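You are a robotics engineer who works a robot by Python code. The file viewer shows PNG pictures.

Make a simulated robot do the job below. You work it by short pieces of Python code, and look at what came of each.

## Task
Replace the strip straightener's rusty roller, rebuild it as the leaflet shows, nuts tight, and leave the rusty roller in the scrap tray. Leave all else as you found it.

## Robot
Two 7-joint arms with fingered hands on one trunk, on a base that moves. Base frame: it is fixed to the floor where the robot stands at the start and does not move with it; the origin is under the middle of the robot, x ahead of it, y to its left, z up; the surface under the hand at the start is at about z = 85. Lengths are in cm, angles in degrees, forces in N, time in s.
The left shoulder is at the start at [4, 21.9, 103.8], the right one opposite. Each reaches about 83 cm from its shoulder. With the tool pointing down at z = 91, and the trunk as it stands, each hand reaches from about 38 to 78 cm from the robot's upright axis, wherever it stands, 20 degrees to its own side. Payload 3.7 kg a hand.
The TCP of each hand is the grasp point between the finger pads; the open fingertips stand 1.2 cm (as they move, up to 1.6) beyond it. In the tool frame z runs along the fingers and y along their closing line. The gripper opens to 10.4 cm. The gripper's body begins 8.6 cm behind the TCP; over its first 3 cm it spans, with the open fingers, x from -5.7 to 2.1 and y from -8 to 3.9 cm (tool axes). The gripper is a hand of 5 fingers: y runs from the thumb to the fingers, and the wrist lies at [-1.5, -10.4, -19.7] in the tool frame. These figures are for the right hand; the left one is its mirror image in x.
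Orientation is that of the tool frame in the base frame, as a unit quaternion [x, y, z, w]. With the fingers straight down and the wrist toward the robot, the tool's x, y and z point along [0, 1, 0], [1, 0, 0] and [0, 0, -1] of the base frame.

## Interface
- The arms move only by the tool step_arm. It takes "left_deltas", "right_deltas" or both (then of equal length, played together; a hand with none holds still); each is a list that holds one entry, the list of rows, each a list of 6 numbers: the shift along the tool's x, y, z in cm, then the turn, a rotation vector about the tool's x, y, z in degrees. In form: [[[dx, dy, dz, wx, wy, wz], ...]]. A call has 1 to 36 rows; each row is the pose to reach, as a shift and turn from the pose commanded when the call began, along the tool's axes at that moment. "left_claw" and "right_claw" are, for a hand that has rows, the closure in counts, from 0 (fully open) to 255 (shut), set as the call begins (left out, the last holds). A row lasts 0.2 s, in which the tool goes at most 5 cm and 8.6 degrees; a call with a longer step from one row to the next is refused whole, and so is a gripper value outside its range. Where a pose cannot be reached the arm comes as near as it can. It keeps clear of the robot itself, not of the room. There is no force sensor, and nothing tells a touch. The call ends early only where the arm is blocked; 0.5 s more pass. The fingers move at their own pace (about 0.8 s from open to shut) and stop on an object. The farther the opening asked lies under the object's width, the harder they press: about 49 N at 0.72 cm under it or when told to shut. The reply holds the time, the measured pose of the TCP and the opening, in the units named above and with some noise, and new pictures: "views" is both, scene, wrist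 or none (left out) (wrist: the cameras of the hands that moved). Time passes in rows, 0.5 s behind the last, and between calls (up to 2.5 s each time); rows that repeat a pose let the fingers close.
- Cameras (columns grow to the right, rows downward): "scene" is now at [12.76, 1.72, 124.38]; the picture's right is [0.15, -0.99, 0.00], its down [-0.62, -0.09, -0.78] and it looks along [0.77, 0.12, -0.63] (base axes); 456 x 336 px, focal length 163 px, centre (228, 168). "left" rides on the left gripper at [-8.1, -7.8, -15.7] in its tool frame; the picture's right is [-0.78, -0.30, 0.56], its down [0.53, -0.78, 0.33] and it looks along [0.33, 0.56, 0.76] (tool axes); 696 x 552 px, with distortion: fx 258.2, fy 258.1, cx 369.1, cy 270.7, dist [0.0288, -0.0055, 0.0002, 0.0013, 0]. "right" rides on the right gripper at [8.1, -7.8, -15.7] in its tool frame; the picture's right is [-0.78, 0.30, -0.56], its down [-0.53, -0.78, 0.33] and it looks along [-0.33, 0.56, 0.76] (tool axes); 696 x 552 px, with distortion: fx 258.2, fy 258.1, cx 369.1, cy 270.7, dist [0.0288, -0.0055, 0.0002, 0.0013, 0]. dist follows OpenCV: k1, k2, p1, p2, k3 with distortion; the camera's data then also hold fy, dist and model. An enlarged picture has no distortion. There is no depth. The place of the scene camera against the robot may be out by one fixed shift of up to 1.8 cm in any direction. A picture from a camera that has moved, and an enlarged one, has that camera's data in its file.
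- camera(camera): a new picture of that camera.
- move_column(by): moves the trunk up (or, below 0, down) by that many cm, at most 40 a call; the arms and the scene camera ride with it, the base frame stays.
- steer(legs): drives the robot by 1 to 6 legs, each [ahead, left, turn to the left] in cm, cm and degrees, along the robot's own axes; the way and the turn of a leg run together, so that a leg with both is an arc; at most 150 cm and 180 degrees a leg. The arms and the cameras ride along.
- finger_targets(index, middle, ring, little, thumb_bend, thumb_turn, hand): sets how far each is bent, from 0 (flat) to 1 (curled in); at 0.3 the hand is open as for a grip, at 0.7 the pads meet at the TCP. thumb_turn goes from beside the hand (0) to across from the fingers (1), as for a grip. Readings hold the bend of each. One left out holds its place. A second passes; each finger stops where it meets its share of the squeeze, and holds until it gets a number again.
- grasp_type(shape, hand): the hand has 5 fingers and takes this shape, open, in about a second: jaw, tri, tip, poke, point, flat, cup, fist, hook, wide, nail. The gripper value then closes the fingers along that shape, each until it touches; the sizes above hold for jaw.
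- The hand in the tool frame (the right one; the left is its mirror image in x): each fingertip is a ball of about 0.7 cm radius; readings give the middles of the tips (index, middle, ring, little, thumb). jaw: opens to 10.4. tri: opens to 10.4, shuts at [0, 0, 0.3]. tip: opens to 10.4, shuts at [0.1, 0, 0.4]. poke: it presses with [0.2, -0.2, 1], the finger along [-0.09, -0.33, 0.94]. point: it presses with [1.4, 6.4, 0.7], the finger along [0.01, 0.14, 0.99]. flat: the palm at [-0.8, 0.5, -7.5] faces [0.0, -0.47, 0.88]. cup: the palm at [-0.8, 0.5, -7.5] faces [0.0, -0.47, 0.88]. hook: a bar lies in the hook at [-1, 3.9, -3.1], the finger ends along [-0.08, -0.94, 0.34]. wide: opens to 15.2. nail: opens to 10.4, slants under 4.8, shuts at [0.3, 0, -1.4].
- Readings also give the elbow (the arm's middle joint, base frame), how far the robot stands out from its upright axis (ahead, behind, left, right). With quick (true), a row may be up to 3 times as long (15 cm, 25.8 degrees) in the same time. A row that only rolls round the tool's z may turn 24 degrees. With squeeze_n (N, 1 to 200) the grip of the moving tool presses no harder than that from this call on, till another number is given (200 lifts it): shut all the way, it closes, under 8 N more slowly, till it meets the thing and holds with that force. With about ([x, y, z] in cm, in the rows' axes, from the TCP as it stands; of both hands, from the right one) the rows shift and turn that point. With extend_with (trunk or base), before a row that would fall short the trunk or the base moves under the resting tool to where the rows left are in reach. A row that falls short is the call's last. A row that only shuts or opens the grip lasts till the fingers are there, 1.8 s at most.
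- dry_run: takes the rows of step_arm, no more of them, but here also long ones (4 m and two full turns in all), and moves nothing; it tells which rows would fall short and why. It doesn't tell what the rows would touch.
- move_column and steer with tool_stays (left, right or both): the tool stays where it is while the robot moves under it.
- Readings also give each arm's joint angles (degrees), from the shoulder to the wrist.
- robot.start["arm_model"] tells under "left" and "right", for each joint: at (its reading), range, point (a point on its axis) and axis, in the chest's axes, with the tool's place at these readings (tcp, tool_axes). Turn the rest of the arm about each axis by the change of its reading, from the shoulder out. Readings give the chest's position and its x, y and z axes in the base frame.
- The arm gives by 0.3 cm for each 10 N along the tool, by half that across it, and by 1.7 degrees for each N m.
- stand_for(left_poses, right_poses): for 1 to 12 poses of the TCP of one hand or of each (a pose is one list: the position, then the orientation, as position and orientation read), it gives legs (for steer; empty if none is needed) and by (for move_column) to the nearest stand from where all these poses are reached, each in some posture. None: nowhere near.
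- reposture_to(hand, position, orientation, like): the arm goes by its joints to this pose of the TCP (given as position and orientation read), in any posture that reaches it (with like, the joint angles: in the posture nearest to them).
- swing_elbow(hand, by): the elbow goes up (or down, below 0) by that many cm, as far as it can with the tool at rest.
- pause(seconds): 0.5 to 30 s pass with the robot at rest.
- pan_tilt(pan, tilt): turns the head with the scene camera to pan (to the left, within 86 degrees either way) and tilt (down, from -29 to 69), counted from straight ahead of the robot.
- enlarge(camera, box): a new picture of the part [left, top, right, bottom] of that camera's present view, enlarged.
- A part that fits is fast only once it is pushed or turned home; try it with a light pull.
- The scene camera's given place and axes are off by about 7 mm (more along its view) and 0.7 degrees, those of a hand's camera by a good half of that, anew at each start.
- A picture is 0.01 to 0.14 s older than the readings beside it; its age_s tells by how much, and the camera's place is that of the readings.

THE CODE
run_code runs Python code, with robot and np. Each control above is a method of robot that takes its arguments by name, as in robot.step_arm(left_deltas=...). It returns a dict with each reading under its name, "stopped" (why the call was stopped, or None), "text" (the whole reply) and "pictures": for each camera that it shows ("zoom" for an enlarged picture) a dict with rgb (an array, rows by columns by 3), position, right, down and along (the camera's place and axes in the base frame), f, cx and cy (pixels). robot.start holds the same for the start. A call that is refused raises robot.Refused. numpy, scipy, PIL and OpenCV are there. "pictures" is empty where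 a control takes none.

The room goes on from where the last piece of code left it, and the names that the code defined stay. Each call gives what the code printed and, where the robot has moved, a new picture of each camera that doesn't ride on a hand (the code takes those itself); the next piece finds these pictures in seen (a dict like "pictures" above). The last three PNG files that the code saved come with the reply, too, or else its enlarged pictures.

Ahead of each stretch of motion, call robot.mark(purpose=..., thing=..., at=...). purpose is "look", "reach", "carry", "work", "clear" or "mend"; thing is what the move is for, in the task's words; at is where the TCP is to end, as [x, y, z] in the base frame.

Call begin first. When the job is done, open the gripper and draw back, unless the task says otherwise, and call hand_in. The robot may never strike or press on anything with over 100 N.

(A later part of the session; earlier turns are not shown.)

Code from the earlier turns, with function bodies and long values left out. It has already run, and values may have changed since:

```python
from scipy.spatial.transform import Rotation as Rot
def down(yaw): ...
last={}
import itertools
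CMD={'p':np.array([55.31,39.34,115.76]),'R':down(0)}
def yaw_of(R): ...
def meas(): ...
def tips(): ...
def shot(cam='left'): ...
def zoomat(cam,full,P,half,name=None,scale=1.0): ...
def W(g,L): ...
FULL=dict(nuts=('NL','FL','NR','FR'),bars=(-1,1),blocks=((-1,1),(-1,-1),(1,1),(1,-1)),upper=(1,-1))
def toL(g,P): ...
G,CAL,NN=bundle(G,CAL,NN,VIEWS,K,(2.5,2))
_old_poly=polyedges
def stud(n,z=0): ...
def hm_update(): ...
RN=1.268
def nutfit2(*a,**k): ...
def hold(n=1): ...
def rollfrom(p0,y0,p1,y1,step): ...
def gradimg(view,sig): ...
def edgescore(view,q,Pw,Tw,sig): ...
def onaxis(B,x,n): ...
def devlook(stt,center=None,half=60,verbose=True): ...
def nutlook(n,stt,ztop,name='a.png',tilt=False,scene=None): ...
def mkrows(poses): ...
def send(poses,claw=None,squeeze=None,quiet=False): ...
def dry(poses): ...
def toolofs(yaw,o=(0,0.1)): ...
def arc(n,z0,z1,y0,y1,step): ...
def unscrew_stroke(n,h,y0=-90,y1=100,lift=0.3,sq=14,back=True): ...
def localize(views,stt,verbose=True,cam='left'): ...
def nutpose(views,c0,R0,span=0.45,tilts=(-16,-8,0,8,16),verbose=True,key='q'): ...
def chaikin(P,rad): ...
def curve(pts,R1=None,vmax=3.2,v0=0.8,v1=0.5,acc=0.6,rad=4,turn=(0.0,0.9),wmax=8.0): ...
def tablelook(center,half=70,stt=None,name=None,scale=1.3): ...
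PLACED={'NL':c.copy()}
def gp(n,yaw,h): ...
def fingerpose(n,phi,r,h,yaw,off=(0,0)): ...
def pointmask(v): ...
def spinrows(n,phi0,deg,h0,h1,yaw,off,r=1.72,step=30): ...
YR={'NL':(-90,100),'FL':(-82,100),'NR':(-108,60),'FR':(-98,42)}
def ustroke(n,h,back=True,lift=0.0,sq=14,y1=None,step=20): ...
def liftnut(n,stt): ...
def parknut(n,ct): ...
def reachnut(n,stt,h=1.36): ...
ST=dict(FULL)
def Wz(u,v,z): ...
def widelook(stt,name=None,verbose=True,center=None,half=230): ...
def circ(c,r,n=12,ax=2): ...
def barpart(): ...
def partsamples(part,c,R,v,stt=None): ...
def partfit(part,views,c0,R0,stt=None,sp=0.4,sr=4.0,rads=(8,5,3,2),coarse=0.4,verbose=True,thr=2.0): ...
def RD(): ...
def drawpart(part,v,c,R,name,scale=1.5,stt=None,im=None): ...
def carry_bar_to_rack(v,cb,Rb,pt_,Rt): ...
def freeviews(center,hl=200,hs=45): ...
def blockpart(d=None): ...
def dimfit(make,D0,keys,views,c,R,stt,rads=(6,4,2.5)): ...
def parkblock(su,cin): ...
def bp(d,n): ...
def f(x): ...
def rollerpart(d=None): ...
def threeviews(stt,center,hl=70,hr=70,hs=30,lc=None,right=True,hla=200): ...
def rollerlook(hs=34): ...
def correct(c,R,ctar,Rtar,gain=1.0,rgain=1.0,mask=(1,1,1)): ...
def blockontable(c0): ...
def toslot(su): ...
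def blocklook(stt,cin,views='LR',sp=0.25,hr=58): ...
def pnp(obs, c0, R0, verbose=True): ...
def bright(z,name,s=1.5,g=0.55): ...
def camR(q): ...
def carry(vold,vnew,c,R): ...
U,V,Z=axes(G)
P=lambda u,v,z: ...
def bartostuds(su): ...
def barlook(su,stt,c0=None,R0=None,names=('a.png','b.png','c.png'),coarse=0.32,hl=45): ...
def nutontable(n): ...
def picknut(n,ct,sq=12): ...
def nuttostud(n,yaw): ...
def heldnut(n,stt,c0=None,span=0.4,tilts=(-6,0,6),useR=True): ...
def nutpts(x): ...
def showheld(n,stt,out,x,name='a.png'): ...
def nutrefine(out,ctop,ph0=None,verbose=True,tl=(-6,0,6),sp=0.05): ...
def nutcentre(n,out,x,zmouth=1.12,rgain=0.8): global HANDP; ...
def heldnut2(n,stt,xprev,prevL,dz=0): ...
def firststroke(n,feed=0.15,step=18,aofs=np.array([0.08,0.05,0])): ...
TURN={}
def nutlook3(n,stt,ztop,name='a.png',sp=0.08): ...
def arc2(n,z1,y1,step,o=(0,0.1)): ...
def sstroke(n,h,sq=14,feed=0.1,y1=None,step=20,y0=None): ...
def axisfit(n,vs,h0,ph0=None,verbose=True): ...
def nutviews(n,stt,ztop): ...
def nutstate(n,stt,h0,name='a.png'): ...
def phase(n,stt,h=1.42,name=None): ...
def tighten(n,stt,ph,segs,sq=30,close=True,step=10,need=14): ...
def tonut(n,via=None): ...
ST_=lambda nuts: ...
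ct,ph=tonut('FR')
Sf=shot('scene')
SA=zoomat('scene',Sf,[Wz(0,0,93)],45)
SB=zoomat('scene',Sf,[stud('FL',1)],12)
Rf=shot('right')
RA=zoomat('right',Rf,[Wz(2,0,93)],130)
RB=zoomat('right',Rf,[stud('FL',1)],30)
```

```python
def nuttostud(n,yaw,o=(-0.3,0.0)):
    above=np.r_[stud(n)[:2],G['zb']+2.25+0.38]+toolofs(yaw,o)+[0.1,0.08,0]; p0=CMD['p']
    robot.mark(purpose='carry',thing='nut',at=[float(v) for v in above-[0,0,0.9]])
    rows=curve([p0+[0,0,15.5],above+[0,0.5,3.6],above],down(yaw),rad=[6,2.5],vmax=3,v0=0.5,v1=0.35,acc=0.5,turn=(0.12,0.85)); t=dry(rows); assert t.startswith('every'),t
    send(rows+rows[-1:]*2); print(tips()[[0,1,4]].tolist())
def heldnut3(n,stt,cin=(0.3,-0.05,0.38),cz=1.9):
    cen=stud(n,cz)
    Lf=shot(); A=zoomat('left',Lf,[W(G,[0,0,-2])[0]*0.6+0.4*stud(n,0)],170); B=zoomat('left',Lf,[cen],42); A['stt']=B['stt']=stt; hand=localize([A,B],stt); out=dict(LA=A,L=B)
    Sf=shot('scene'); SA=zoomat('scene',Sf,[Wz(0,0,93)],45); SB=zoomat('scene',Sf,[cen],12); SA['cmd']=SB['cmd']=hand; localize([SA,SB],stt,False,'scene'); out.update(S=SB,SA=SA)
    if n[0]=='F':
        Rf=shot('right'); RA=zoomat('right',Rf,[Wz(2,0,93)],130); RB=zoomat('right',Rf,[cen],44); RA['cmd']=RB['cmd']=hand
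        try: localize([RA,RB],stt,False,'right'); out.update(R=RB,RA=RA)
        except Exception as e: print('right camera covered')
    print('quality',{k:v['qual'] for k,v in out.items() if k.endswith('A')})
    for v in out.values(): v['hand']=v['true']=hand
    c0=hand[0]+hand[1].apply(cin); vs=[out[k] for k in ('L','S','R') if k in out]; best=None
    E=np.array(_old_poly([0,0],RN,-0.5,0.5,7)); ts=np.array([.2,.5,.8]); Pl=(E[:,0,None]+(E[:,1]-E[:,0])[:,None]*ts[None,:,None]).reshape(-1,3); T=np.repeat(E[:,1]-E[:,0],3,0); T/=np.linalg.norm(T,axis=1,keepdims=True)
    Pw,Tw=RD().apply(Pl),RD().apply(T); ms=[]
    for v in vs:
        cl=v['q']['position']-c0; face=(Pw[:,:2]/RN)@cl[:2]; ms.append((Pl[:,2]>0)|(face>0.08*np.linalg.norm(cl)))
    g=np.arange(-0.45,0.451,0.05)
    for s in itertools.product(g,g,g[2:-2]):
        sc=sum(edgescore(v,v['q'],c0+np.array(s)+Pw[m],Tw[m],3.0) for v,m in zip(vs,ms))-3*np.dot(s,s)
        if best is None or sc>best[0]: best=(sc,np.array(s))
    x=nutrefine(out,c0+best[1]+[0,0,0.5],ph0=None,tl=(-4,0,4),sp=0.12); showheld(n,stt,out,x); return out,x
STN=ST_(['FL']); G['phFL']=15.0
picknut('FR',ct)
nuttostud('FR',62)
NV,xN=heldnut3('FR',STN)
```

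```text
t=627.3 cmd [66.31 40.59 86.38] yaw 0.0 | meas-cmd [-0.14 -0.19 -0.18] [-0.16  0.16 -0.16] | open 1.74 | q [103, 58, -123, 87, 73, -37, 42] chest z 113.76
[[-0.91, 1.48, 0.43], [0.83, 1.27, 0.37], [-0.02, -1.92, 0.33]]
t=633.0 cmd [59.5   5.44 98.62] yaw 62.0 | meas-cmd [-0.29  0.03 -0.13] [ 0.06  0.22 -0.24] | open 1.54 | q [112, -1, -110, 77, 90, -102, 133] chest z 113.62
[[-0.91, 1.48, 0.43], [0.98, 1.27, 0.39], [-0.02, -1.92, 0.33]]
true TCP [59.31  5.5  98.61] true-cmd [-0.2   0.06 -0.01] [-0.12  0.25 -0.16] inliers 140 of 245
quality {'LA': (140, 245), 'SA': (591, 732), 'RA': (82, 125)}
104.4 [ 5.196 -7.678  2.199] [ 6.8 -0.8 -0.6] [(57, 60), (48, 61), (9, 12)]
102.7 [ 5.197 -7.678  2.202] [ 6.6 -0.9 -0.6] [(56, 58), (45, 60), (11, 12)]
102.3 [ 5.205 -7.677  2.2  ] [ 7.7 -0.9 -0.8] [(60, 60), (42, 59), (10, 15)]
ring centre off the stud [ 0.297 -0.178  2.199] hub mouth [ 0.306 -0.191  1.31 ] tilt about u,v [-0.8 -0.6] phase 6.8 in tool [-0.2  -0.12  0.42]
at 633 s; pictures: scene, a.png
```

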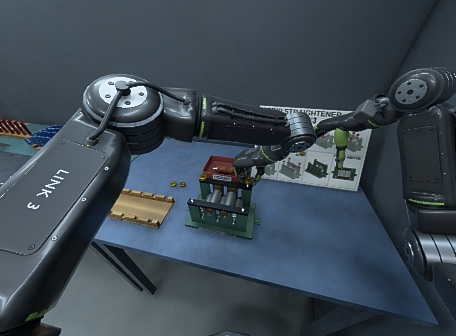

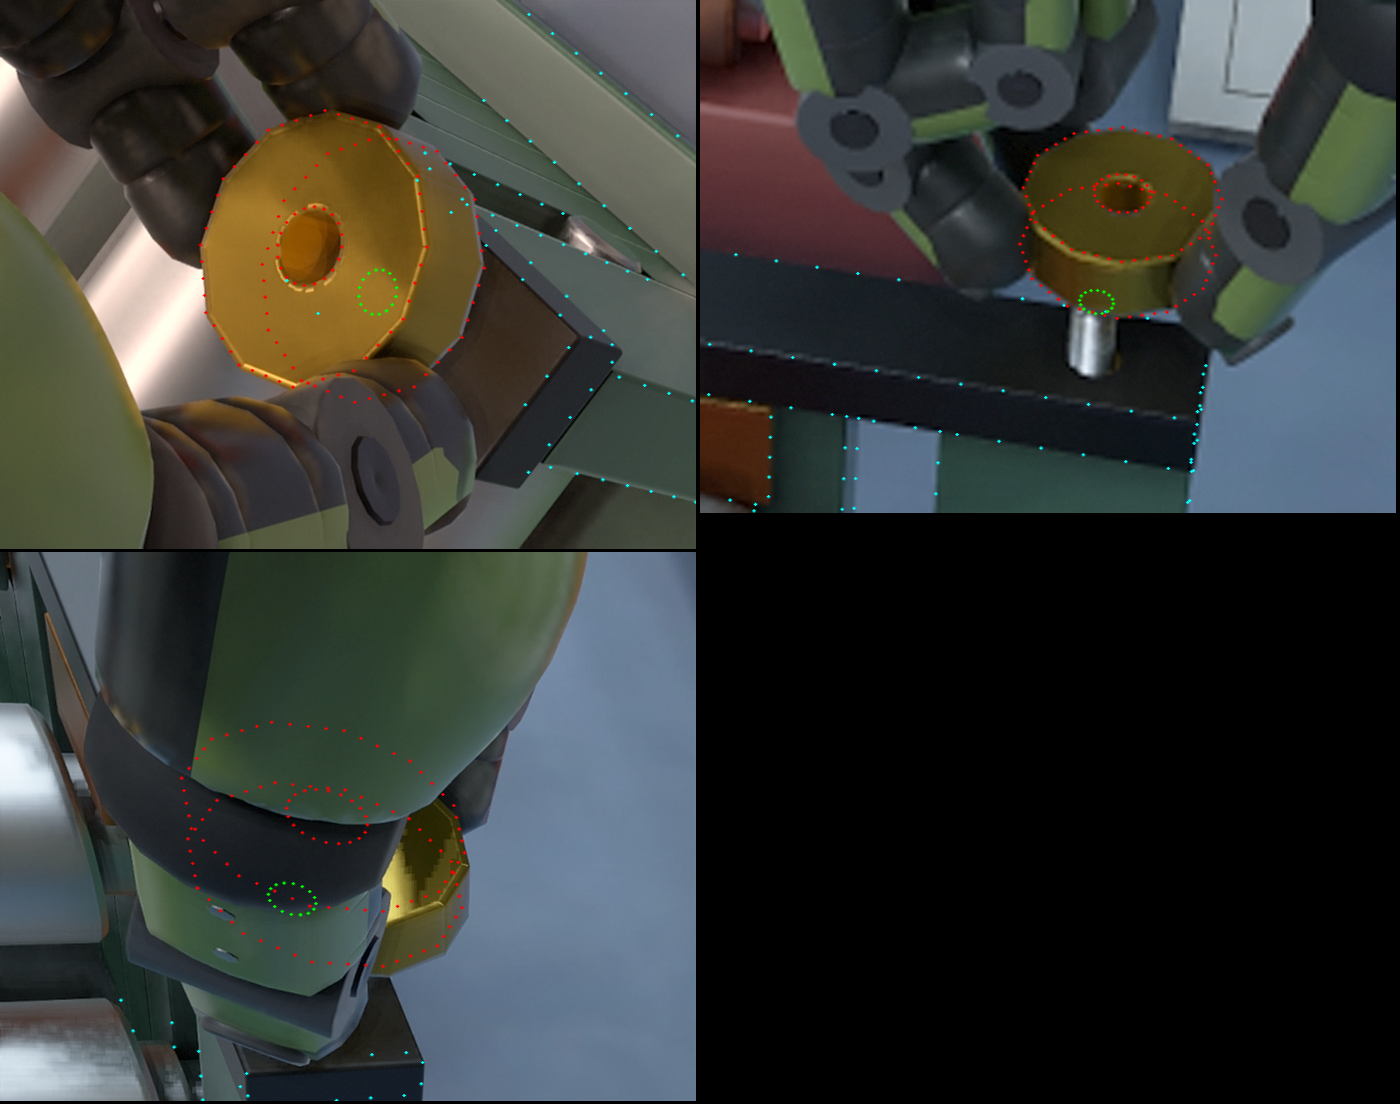

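```python
p1,Rn=nutcentre('FR',NV,xN,zmouth=1.15); print(p1-CMD['p'])
send([(p1+[0,0,0.08],Rn),(p1,Rn),(p1,Rn),(p1,Rn)]); print(tips()[[0,1,4]].tolist())
cin=NV['L']['true'][1].inv().apply(xN[:3]-NV['L']['true'][0])
NV,xN=heldnut3('FR',STN,cin)
```

```text
[-0.282  0.196 -0.156]
t=633.9 cmd [59.22  5.63 98.47] yaw 62.0 | meas-cmd [-0.14 -0.09 -0.3 ] [-0.16 -0.2  -0.13] | open 1.54 | q [112, -1, -111, 78, 90, -102, 134] chest z 113.62
[[-0.91, 1.48, 0.43], [0.98, 1.27, 0.39], [-0.02, -1.92, 0.33]]
true TCP [59.06  5.51 98.16] true-cmd [-0.17 -0.12 -0.3 ] [-0.24 -0.14 -0.25] inliers 151 of 255
quality {'LA': (151, 255), 'SA': (573, 716), 'RA': (74, 104)}
103.1 [ 4.943 -7.601  1.875] [ 6.9 -0.1 -1.4] [(59, 59), (38, 57), (19, 23)]
102.5 [ 4.945 -7.598  1.874] [ 7.1 -0.  -1.5] [(57, 59), (37, 59), (18, 21)]
102.2 [ 4.942 -7.603  1.874] [ 6.6 -0.4 -1.1] [(58, 59), (31, 58), (21, 23)]
ring centre off the stud [ 0.044 -0.102  1.875] hub mouth [ 0.065 -0.104  0.985] tilt about u,v [-0.1 -1.4] phase 6.9 in tool [-0.16 -0.05  0.29]
at 634 s; pictures: scene, a.png
```

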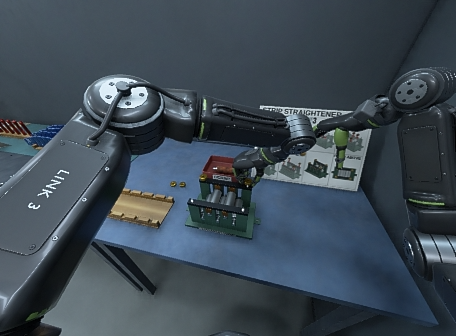

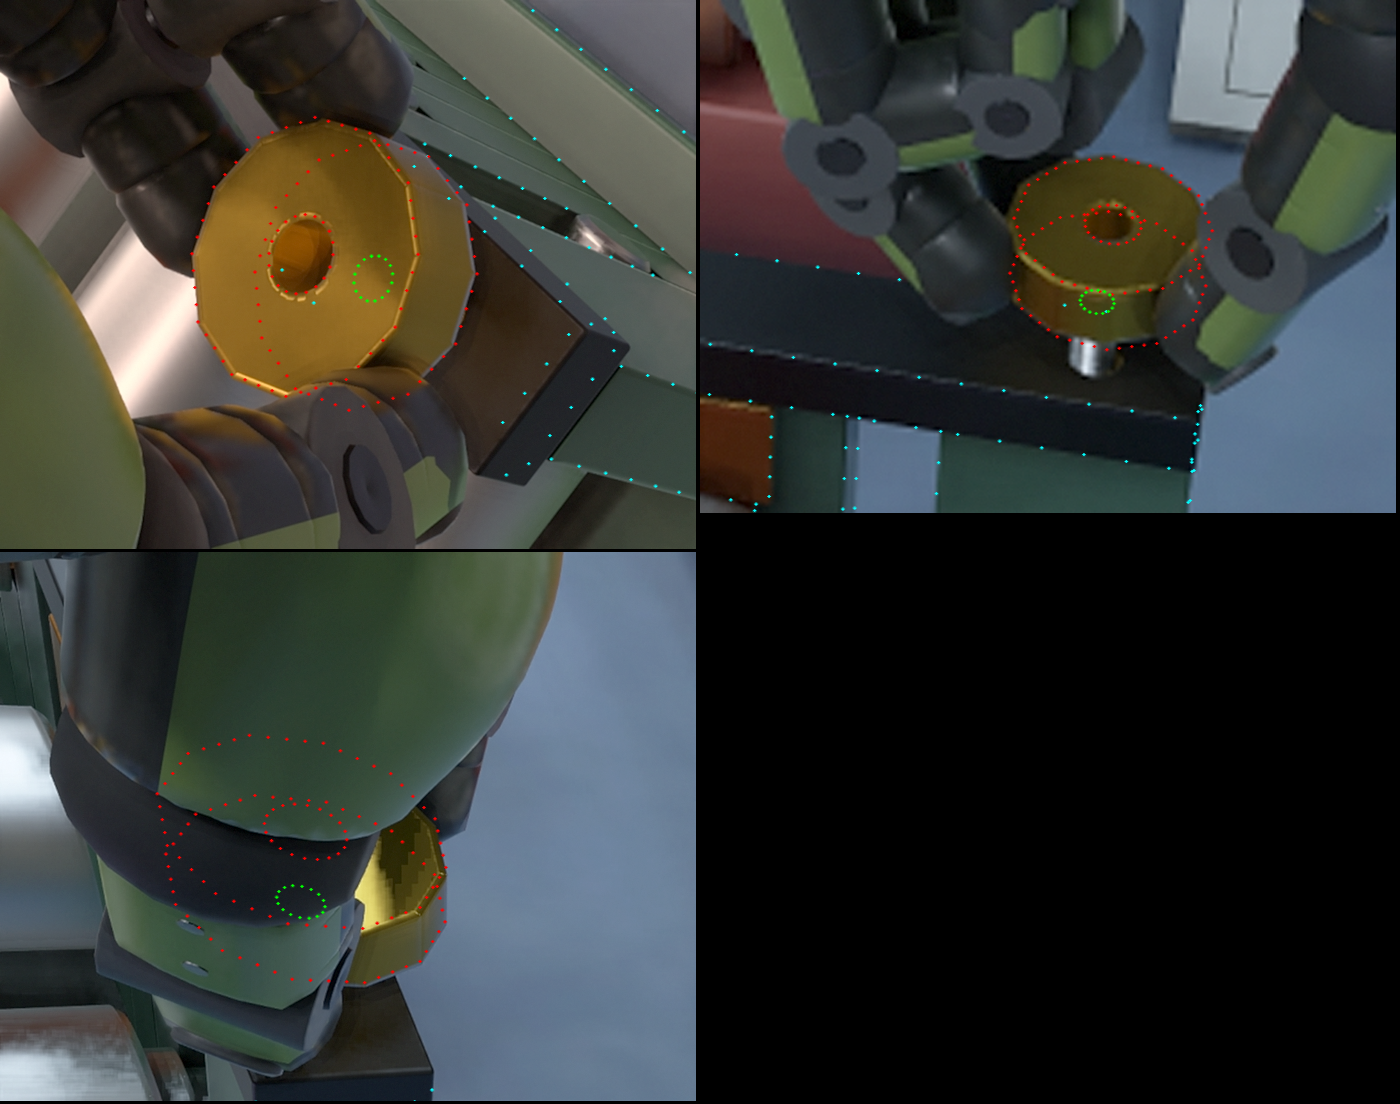

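```python
def nutdown(n,out,x,stt,gain=1.0,zt=1.25):
    s=toL(G,stud(n,0))[0]; Rr=RD()*Rot.from_rotvec([x[4],x[5],0],degrees=True); m=toL(G,x[:3]-0.89*Rr.apply([0,0,1]))[0]-s
    p1=CMD['p']-gain*(m[0]*U+m[1]*V)+[0,0,0.03]; D=(m[2]+0.89-zt)+0.03; Rn=CMD['R']
    send([(p1-[0,0,d*D],Rn) for d in (0,0.06,0.25,0.55,0.85,1,1)]); print(tips()[[0,1,4]].tolist())
    cin=out['L']['true'][1].inv().apply(x[:3]-out['L']['true'][0])
    return heldnut3(n,stt,cin,1.5)
NV,xN=nutdown('FR',NV,xN,STN,gain=0.9)
```

```text
t=635.6 cmd [59.17  5.73 97.84] yaw 62.0 | meas-cmd [-0.21 -0.05 -0.16] [-0.16 -0.2  -0.13] | open 1.52 | q [111, -1, -111, 78, 89, -102, 134] chest z 113.62
[[-0.91, 1.48, 0.43], [0.98, 1.27, 0.39], [-0.02, -1.92, 0.33]]
true TCP [58.98  5.64 97.83] true-cmd [-0.19 -0.09 -0.01] [-0.31 -0.22 -0.15] inliers 128 of 247
quality {'LA': (128, 247), 'SA': (573, 711), 'RA': (77, 104)}
101.7 [ 4.898 -7.414  1.466] [ 6.2 -0.1 -0.5] [(51, 57), (50, 58), (10, 13)]
98.7 [ 4.906 -7.414  1.462] [ 7.  -0.3 -0.7] [(48, 56), (50, 58), (8, 10)]
98.4 [ 4.894 -7.418  1.466] [ 6.9 -0.3 -0.4] [(52, 54), (49, 58), (8, 9)]
ring centre off the stud [-0.001  0.085  1.466] hub mouth [0.007 0.083 0.576] tilt about u,v [-0.1 -0.5] phase 6.2 in tool [-0.18  0.02  0.37]
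at 636 s; pictures: scene, a.png
```

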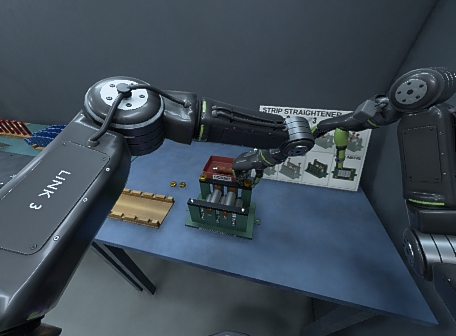

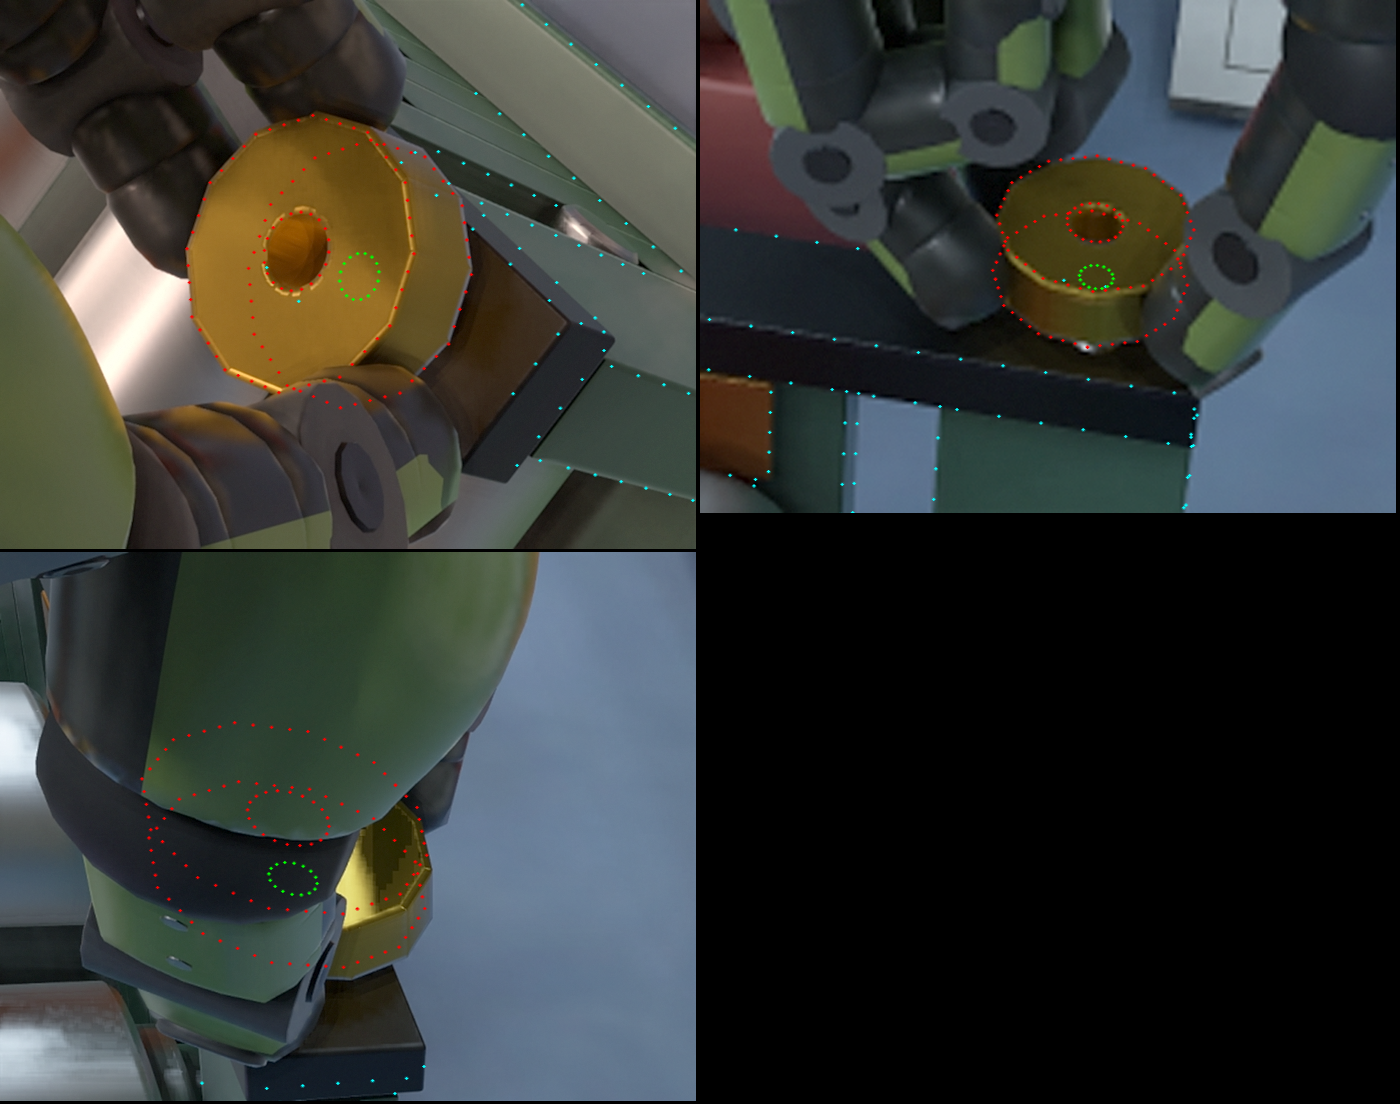

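```python
def run_down(n,stt,k,h):
    for i in range(k):
        sstroke(n,h,feed=0.1)
        hL,hs,ph,out=nutstate(n,stt,h-0.05,'a.png' if i==k-1 else None)
        exp=1.80-TURN[n]/3600
        h=exp if abs(hs-exp)>0.12 else 0.5*(hs+exp)
        if last['left_opening']<1.0: print('grip lost'); break
    return h,ph
robot.mark(purpose='work',thing='nut',at=[float(v) for v in gp('FR',-108,1.55)])
send([(CMD['p']-[0,0,0.2]-0.03*V,CMD['R'])],quiet=True)
TURN['FR']=firststroke('FR',feed=0.08)
_=nutstate('FR',STN,1.76,'b.png')
h,ph=run_down('FR',STN,3,1.76)
```

```text
offset in tool [0.12 0.11 0.  ]
t=638.6 cmd [59.27  5.45 97.56] yaw -108.0 | meas-cmd [-0.02 -0.16 -0.02] [-0.47 -0.04 -0.06] | open 1.65 | q [92, 20, -86, 68, 123, -76, -63] chest z 113.77
[[-0.91, 1.48, 0.43], [0.78, 1.3, 0.36], [0.15, -1.81, 0.26]]
FR turned 170 yaw -108 | L height 1.810 phase 14.3 | S 1.830 (39/57) | R 1.741 (3/4) | TCP-cmd [ 0.07 -0.12 -0.08] open 1.65
FR turned 340 yaw -108 | L height 1.793 phase 26.2 | S 1.776 (46/64) | R 1.732 (4/5) | TCP-cmd [-0.08 -0.16 -0.  ] open 1.75
FR turned 510 yaw -108 | L height 1.723 phase 4.8 | S 1.724 (45/61) | R 1.513 (3/3) | TCP-cmd [ 0.05 -0.19 -0.16] open 1.58
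FR turned 680 yaw -108 | L height 1.653 phase 15.1 | S 1.680 (44/63) | R 1.581 (9/10) | TCP-cmd [ 0.07 -0.1  -0.13] open 1.59
at 661 s; pictures: scene, b.png, a.png
```

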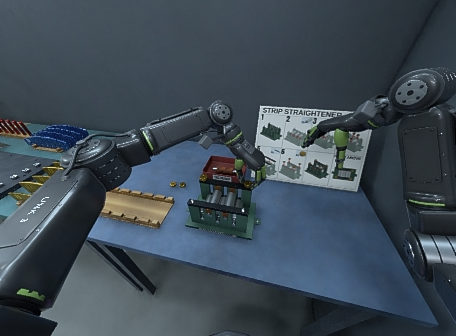

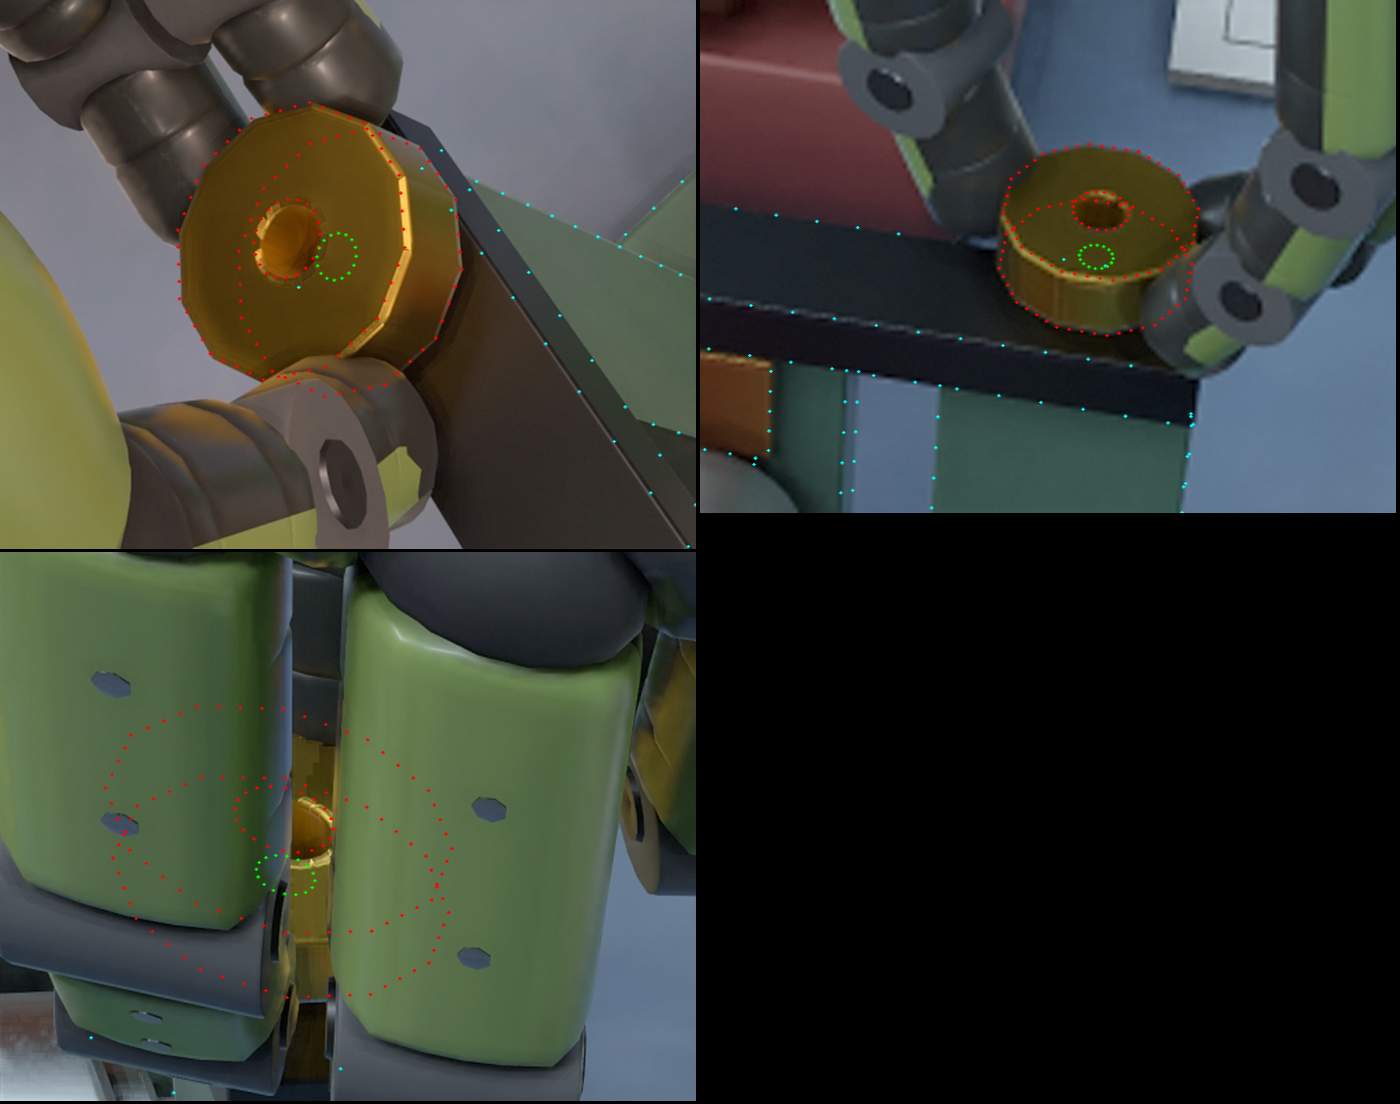

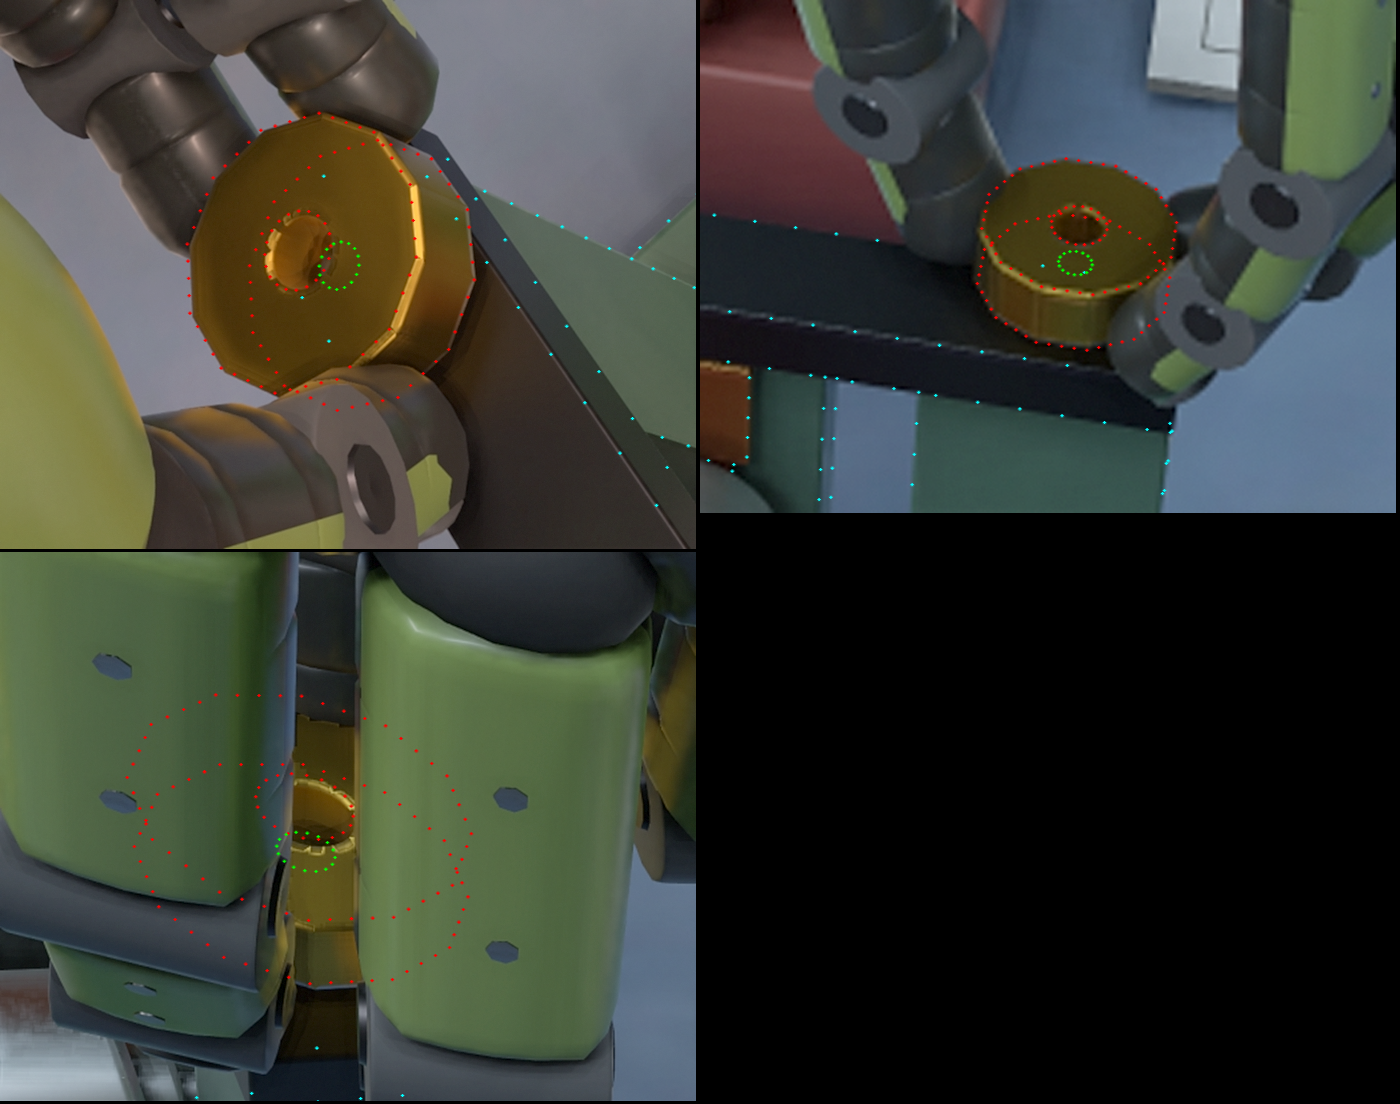

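```python
h,ph=run_down('FR',STN,4,1.64)
```

```text
FR turned 850 yaw -108 | L height 1.585 phase 28.6 | S 1.634 (41/55) | R 1.547 (4/4) | TCP-cmd [ 0.03  0.04 -0.05] open 1.6
FR turned 1020 yaw -108 | L height 1.543 phase 5.2 | S 1.585 (44/63) | R 1.470 (5/6) | TCP-cmd [ 0.06 -0.13 -0.2 ] open 1.65
FR turned 1190 yaw -108 | L height 1.486 phase 15.7 | S 1.540 (40/56) | R 1.464 (5/6) | TCP-cmd [ 0.23  0.04 -0.06] open 1.66
FR turned 1360 yaw -108 | L height 1.702 phase 28.8 | S 1.492 (40/55) | R 1.412 (6/8) | TCP-cmd [-0.11 -0.19  0.16] open 1.69
at 691 s; pictures: scene, a.png
```

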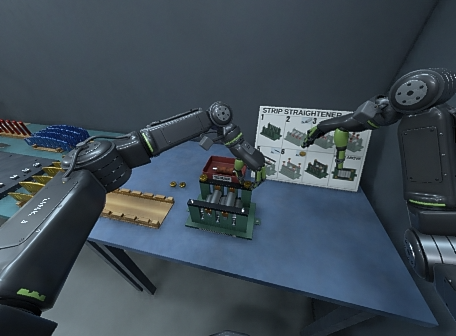

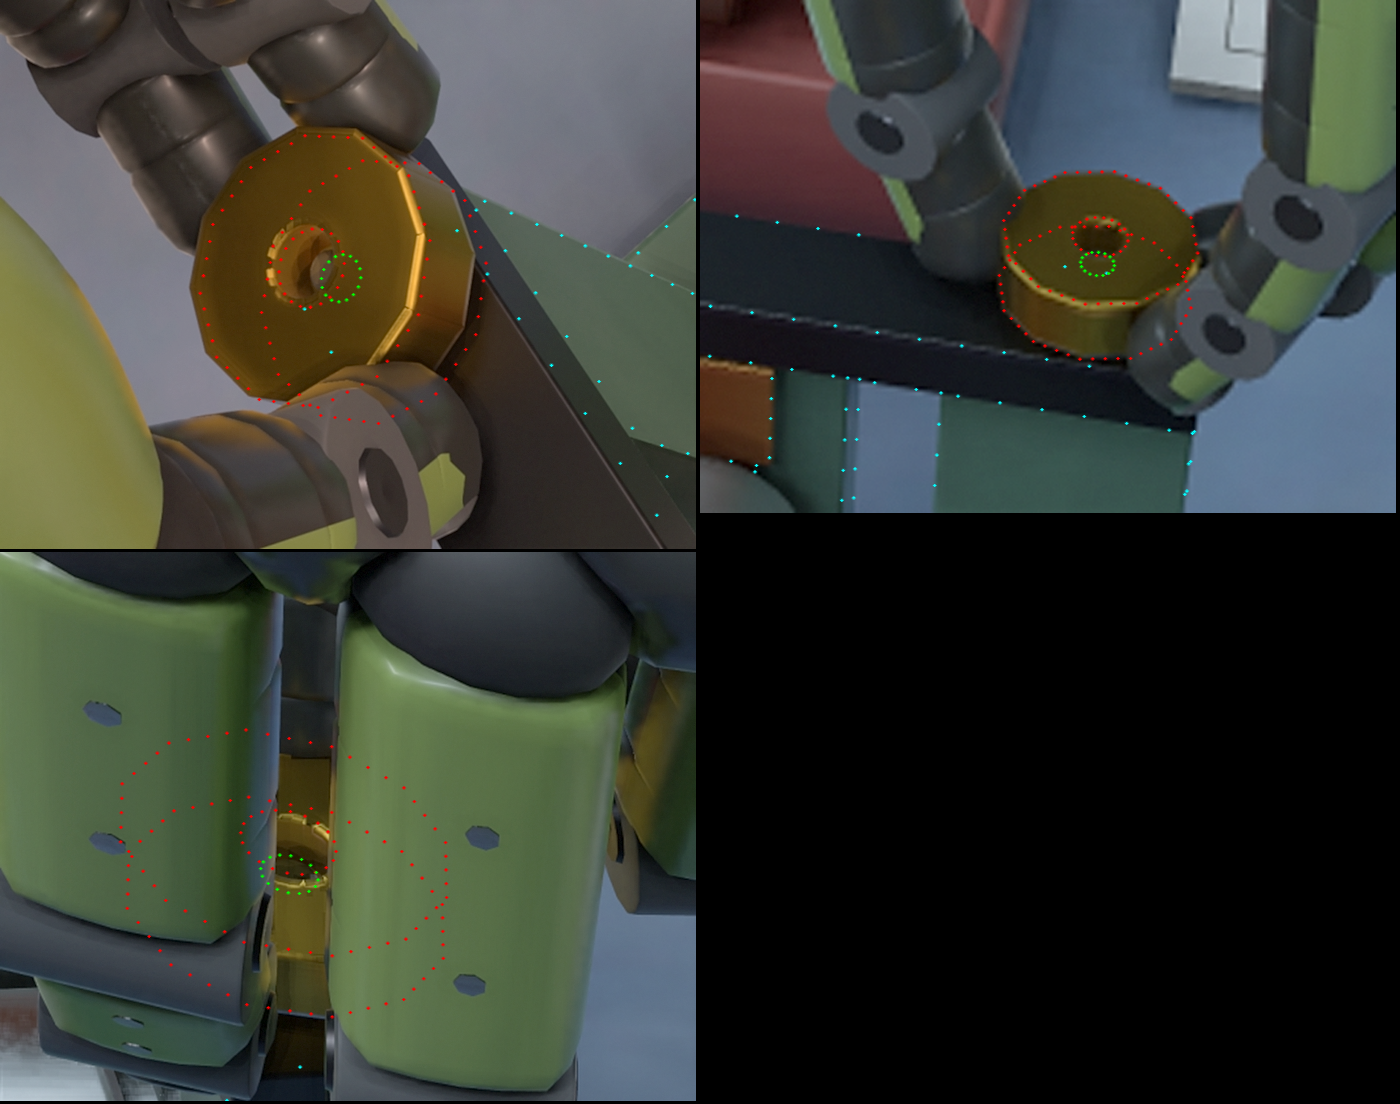

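```python
def tighten2(n,stt,y0,first,sq=30,zc=1.28,maxlag=23,verbose=True):
    """fresh grip at yaw y0, turn on until the fingers are wound up by maxlag degrees against the nut"""
    send(hold(1)+arc2(n,G['zb']+zc,y0,22),claw=158,quiet=True)
    ph,yt,ct=phase(n,stt); print('phase when let go',round(ph,1),ct.round(2))
    send(hold(1),claw=255,squeeze=sq,quiet=True)
    return windon(n,stt,ph,0.0,first,maxlag)
def windon(n,stt,ph,tot,s,maxlag=23):
    moved=0
    while True:
        y0=yaw_of(CMD['R']); y1=max(y0-s,YR[n][0])
        if y0-y1<3: return ph,tot,False
        send(arc2(n,CMD['p'][2],y1,18 if s>30 else 10),quiet=True); d=y0-y1
        p2,yt,ct=phase(n,stt,name='a.png'); lag=(p2-(ph-d)+6)%30-6; tot+=lag; TURN[n]+=d-lag
        print(f"yaw {y0:.0f}->{y1:.0f} phase {ph:.1f}->{p2:.1f} lag {lag:.1f} sum {tot:.1f} turned {TURN[n]:.0f} open {last['left_opening']} nut in tool",ct.round(2),'thumb',tips()[4].tolist()); ph=p2
        if tot>=maxlag or last['left_opening']<1.1: return ph,tot,True
        s=float(np.clip(maxlag+2-tot,6,22))
robot.mark(purpose='work',thing='nut',at=[float(v) for v in gp('FR',-108,1.28)])
ph,tot,done=tighten2('FR',STN,62,100)
```

```text
phase when let go 28.4 [-0.11 -0.27 -0.15]
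yaw 62->-38 phase 28.4->11.9 lag 23.5 sum 23.5 turned 1437 open 1.1 nut in tool [-0.23 -0.21  0.01] thumb [-0.13, -1.77, 0.32]
at 697 s; pictures: scene, a.png
```

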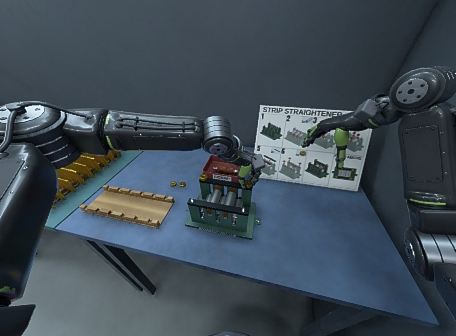

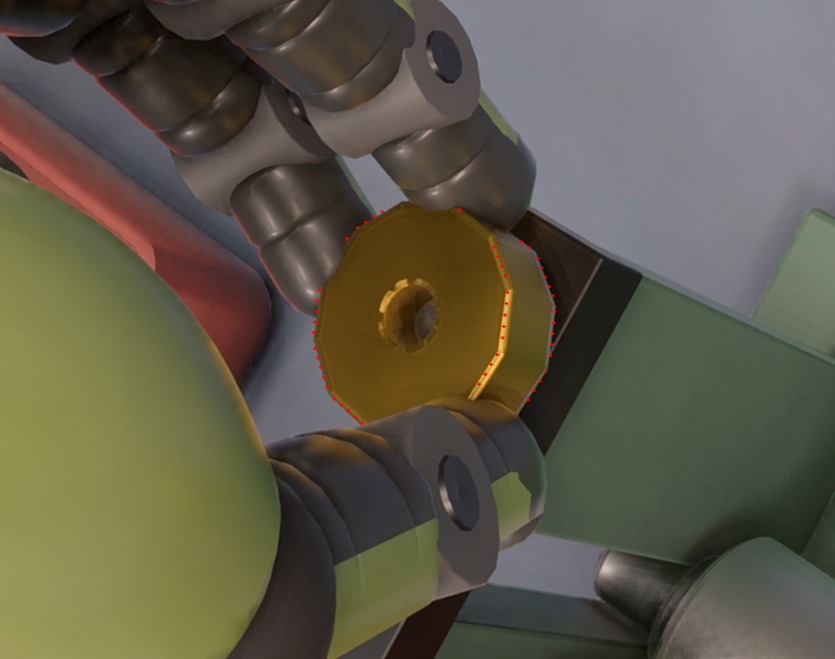

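```python
TURN['FR']+=30
def windon(n,stt,ph,tot,s,maxlag=23):
    while True:
        y0=yaw_of(CMD['R']); y1=max(y0-s,YR[n][0])
        if y0-y1<3: return ph,tot,False
        send(arc2(n,CMD['p'][2],y1,18 if s>30 else 10),quiet=True); d=y0-y1
        lo=14 if d>30 else 5
        p2,yt,ct=phase(n,stt,name='a.png'); lag=(p2-(ph-d)+lo)%30-lo; tot=max(0,tot+lag); TURN[n]+=d-lag
        print(f"yaw {y0:.0f}->{y1:.0f} phase {ph:.1f}->{p2:.1f} lag {lag:.1f} sum {tot:.1f} turned {TURN[n]:.0f} open {last['left_opening']} nut in tool",ct.round(2),'tips',tips()[[0,1,4]].tolist()); ph=p2
        if tot>=maxlag or tips()[4][1]>-1.0: return ph,tot,True
        s=float(np.clip(maxlag+2-tot,6,22))
ph,tot,done=windon('FR',STN,ph,0.0,22)
```

```text
yaw -38->-60 phase 11.9->2.5 lag 12.7 sum 12.7 turned 1476 open 1.1 nut in tool [-0.36 -0.2  -0.2 ] tips [[-0.93, 1.46, 0.47], [1.06, 1.16, 0.38], [-0.23, -1.83, 0.3]]
yaw -60->-72 phase 2.5->4.7 lag 14.5 sum 27.2 turned 1474 open 1.13 nut in tool [-0.26 -0.25 -0.03] tips [[-0.97, 1.22, 0.38], [0.49, 1.26, 0.41], [0.21, -1.92, 0.27]]
at 699 s; pictures: scene, a.png
```

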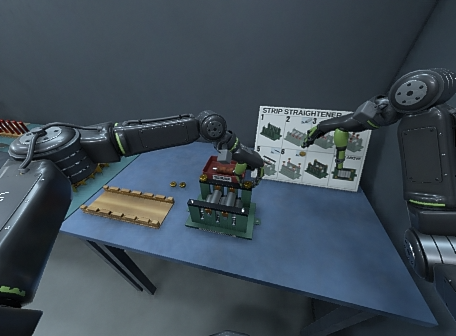

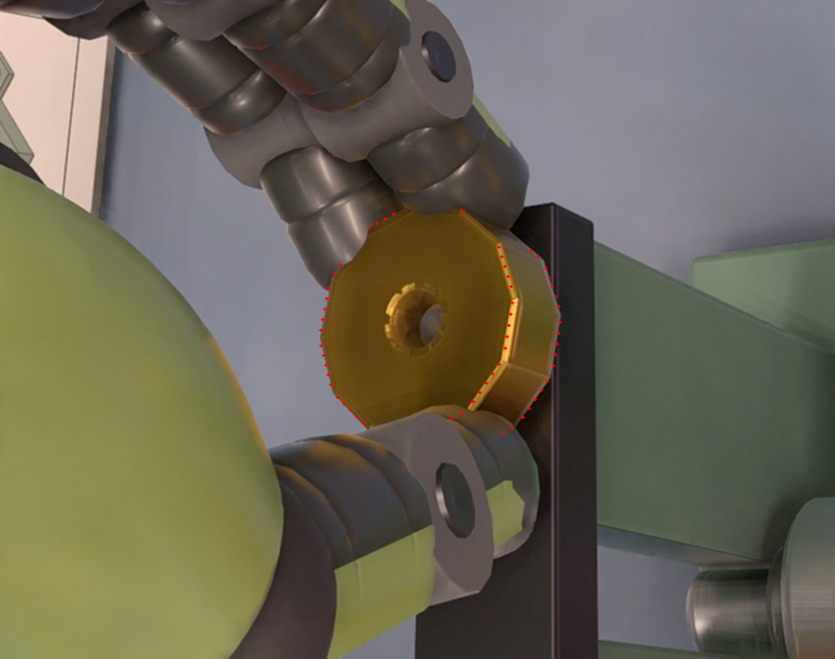

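```python
def stepon(n,stt,ph,s):
    y0=yaw_of(CMD['R']); y1=max(y0-s,YR[n][0]); d=y0-y1
    send(arc2(n,CMD['p'][2],y1,10),quiet=True)
    p2,yt,ct=phase(n,stt,name='a.png'); mv=(ph-p2+4)%30-4; TURN[n]+=mv
    print(f"yaw {y0:.0f}->{y1:.0f} ({yt:.1f}) phase {ph:.1f}->{p2:.1f} moved {mv:.1f} of {d:.0f} turned {TURN[n]:.0f} open {last['left_opening']} nut in tool",ct.round(2),'tips',tips()[[0,1,4]].tolist()); return p2,mv
ph,mv=stepon('FR',STN,ph,12)
ph,mv=stepon('FR',STN,ph,10)
```

```text
yaw -72->-84 (-84.0) phase 4.7->0.7 moved 4.0 of 12 turned 1478 open 1.14 nut in tool [-0.25 -0.22 -0.25] tips [[-1.08, 1.31, 0.38], [0.58, 1.15, 0.36], [-0.2, -1.97, 0.35]]
yaw -84->-94 (-93.7) phase 0.7->26.9 moved 3.9 of 10 turned 1482 open 1.14 nut in tool [-0.29 -0.2  -0.21] tips [[-0.89, 1.31, 0.4], [0.76, 1.04, 0.33], [-0.38, -1.87, 0.32]]
at 701 s; pictures: scene, a.png
```

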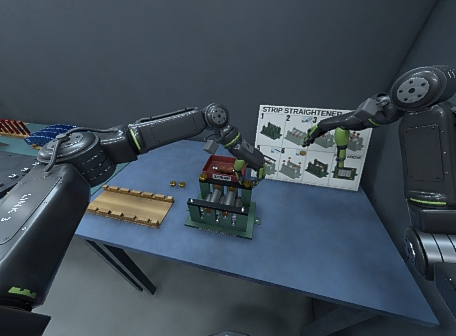

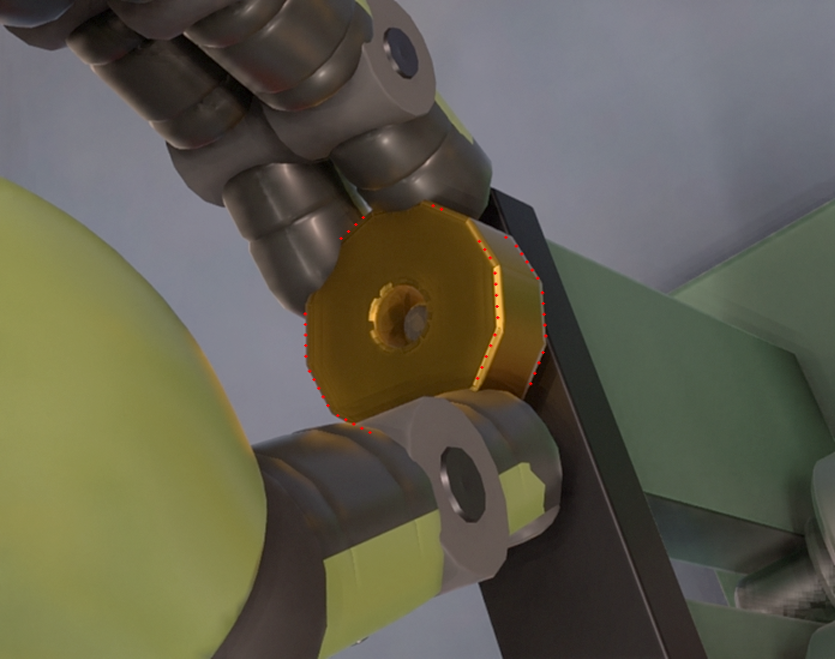

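```python
robot.mark(purpose='work',thing='nut',at=[float(v) for v in gp('FR',-30,1.25)])
send(hold(1)+arc2('FR',G['zb']+1.28,35,22),claw=158,quiet=True)
ph,yt,ct=phase('FR',STN); print('phase when let go',round(ph,1),ct.round(2))
send(hold(1),claw=255,squeeze=32,quiet=True); print(last['left_opening'],tips()[[0,1,4]].tolist())
ph,mv=stepon('FR',STN,ph,16)
ph,mv=stepon('FR',STN,ph,8)
```

```text
phase when let go 26.9 [-0.22 -0.21 -0.22]
1.64 [[-0.93, 1.51, 0.34], [0.91, 1.47, 0.11], [-0.05, -1.54, 0.23]]
yaw 35->19 (19.6) phase 26.9->22.8 moved 4.1 of 16 turned 1486 open 1.58 nut in tool [-0.12  0.09 -0.26] tips [[-1.15, 1.41, 0.41], [1.06, 1.41, 0.16], [-0.27, -1.56, 0.23]]
yaw 19->11 (11.7) phase 22.8->21.4 moved 1.4 of 8 turned 1487 open 1.6 nut in tool [-0.08  0.11 -0.18] tips [[-1.15, 1.41, 0.41], [1.06, 1.41, 0.16], [-0.49, -1.48, 0.2]]
at 708 s; pictures: scene, a.png
```

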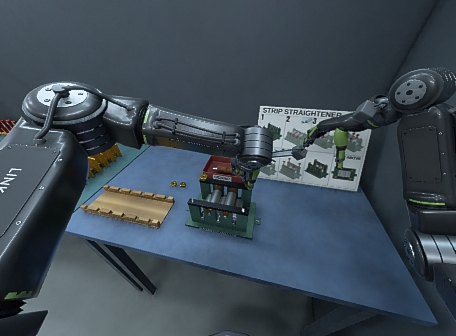

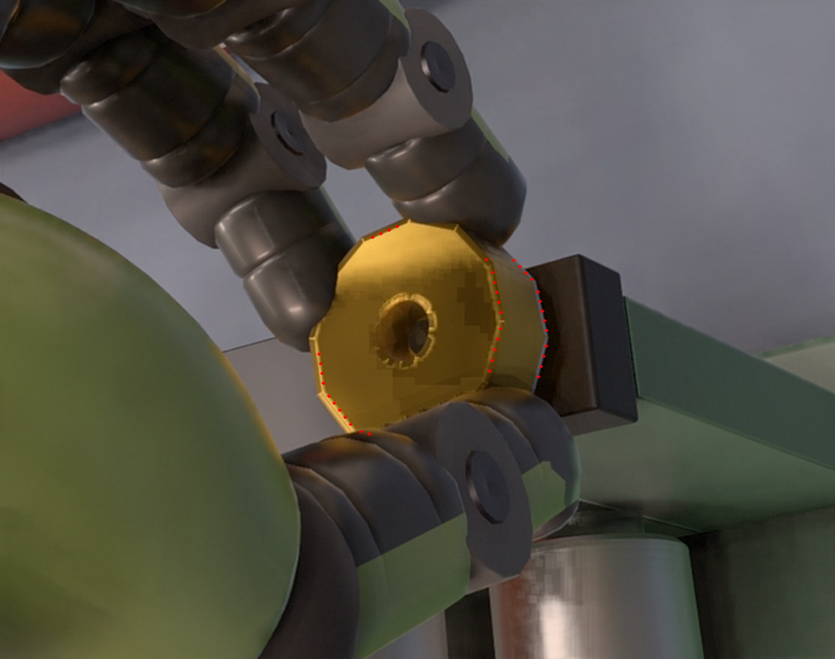

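```python
wind=18.5
for i in range(6):
    ph,mv=stepon('FR',STN,ph,7); wind+=7-mv
    if wind>27 or tips()[4][1]>-1.0: break
print(wind)
```

```text
yaw 11->4 (4.4) phase 21.4->19.7 moved 1.7 of 7 turned 1489 open 1.62 nut in tool [ 0.16 -0.04 -0.28] tips [[-0.71, 1.51, 0.34], [1.02, 1.52, 0.17], [-0.46, -1.49, 0.21]]
yaw 4->-3 (-2.7) phase 19.7->11.9 moved 7.8 of 7 turned 1497 open 1.63 nut in tool [ 0.35 -0.07 -0.19] tips [[-0.73, 1.38, 0.5], [1.02, 1.52, 0.17], [-0.34, -1.5, 0.21]]
yaw -3->-10 (-9.5) phase 11.9->13.4 moved -1.6 of 7 turned 1495 open 1.57 nut in tool [ 0.47  0.19 -0.15] tips [[-1.06, 1.09, 0.39], [1.01, 1.76, 0.3], [0.23, -1.57, 0.17]]
31.5970061905916
at 711 s; pictures: scene, a.png
```

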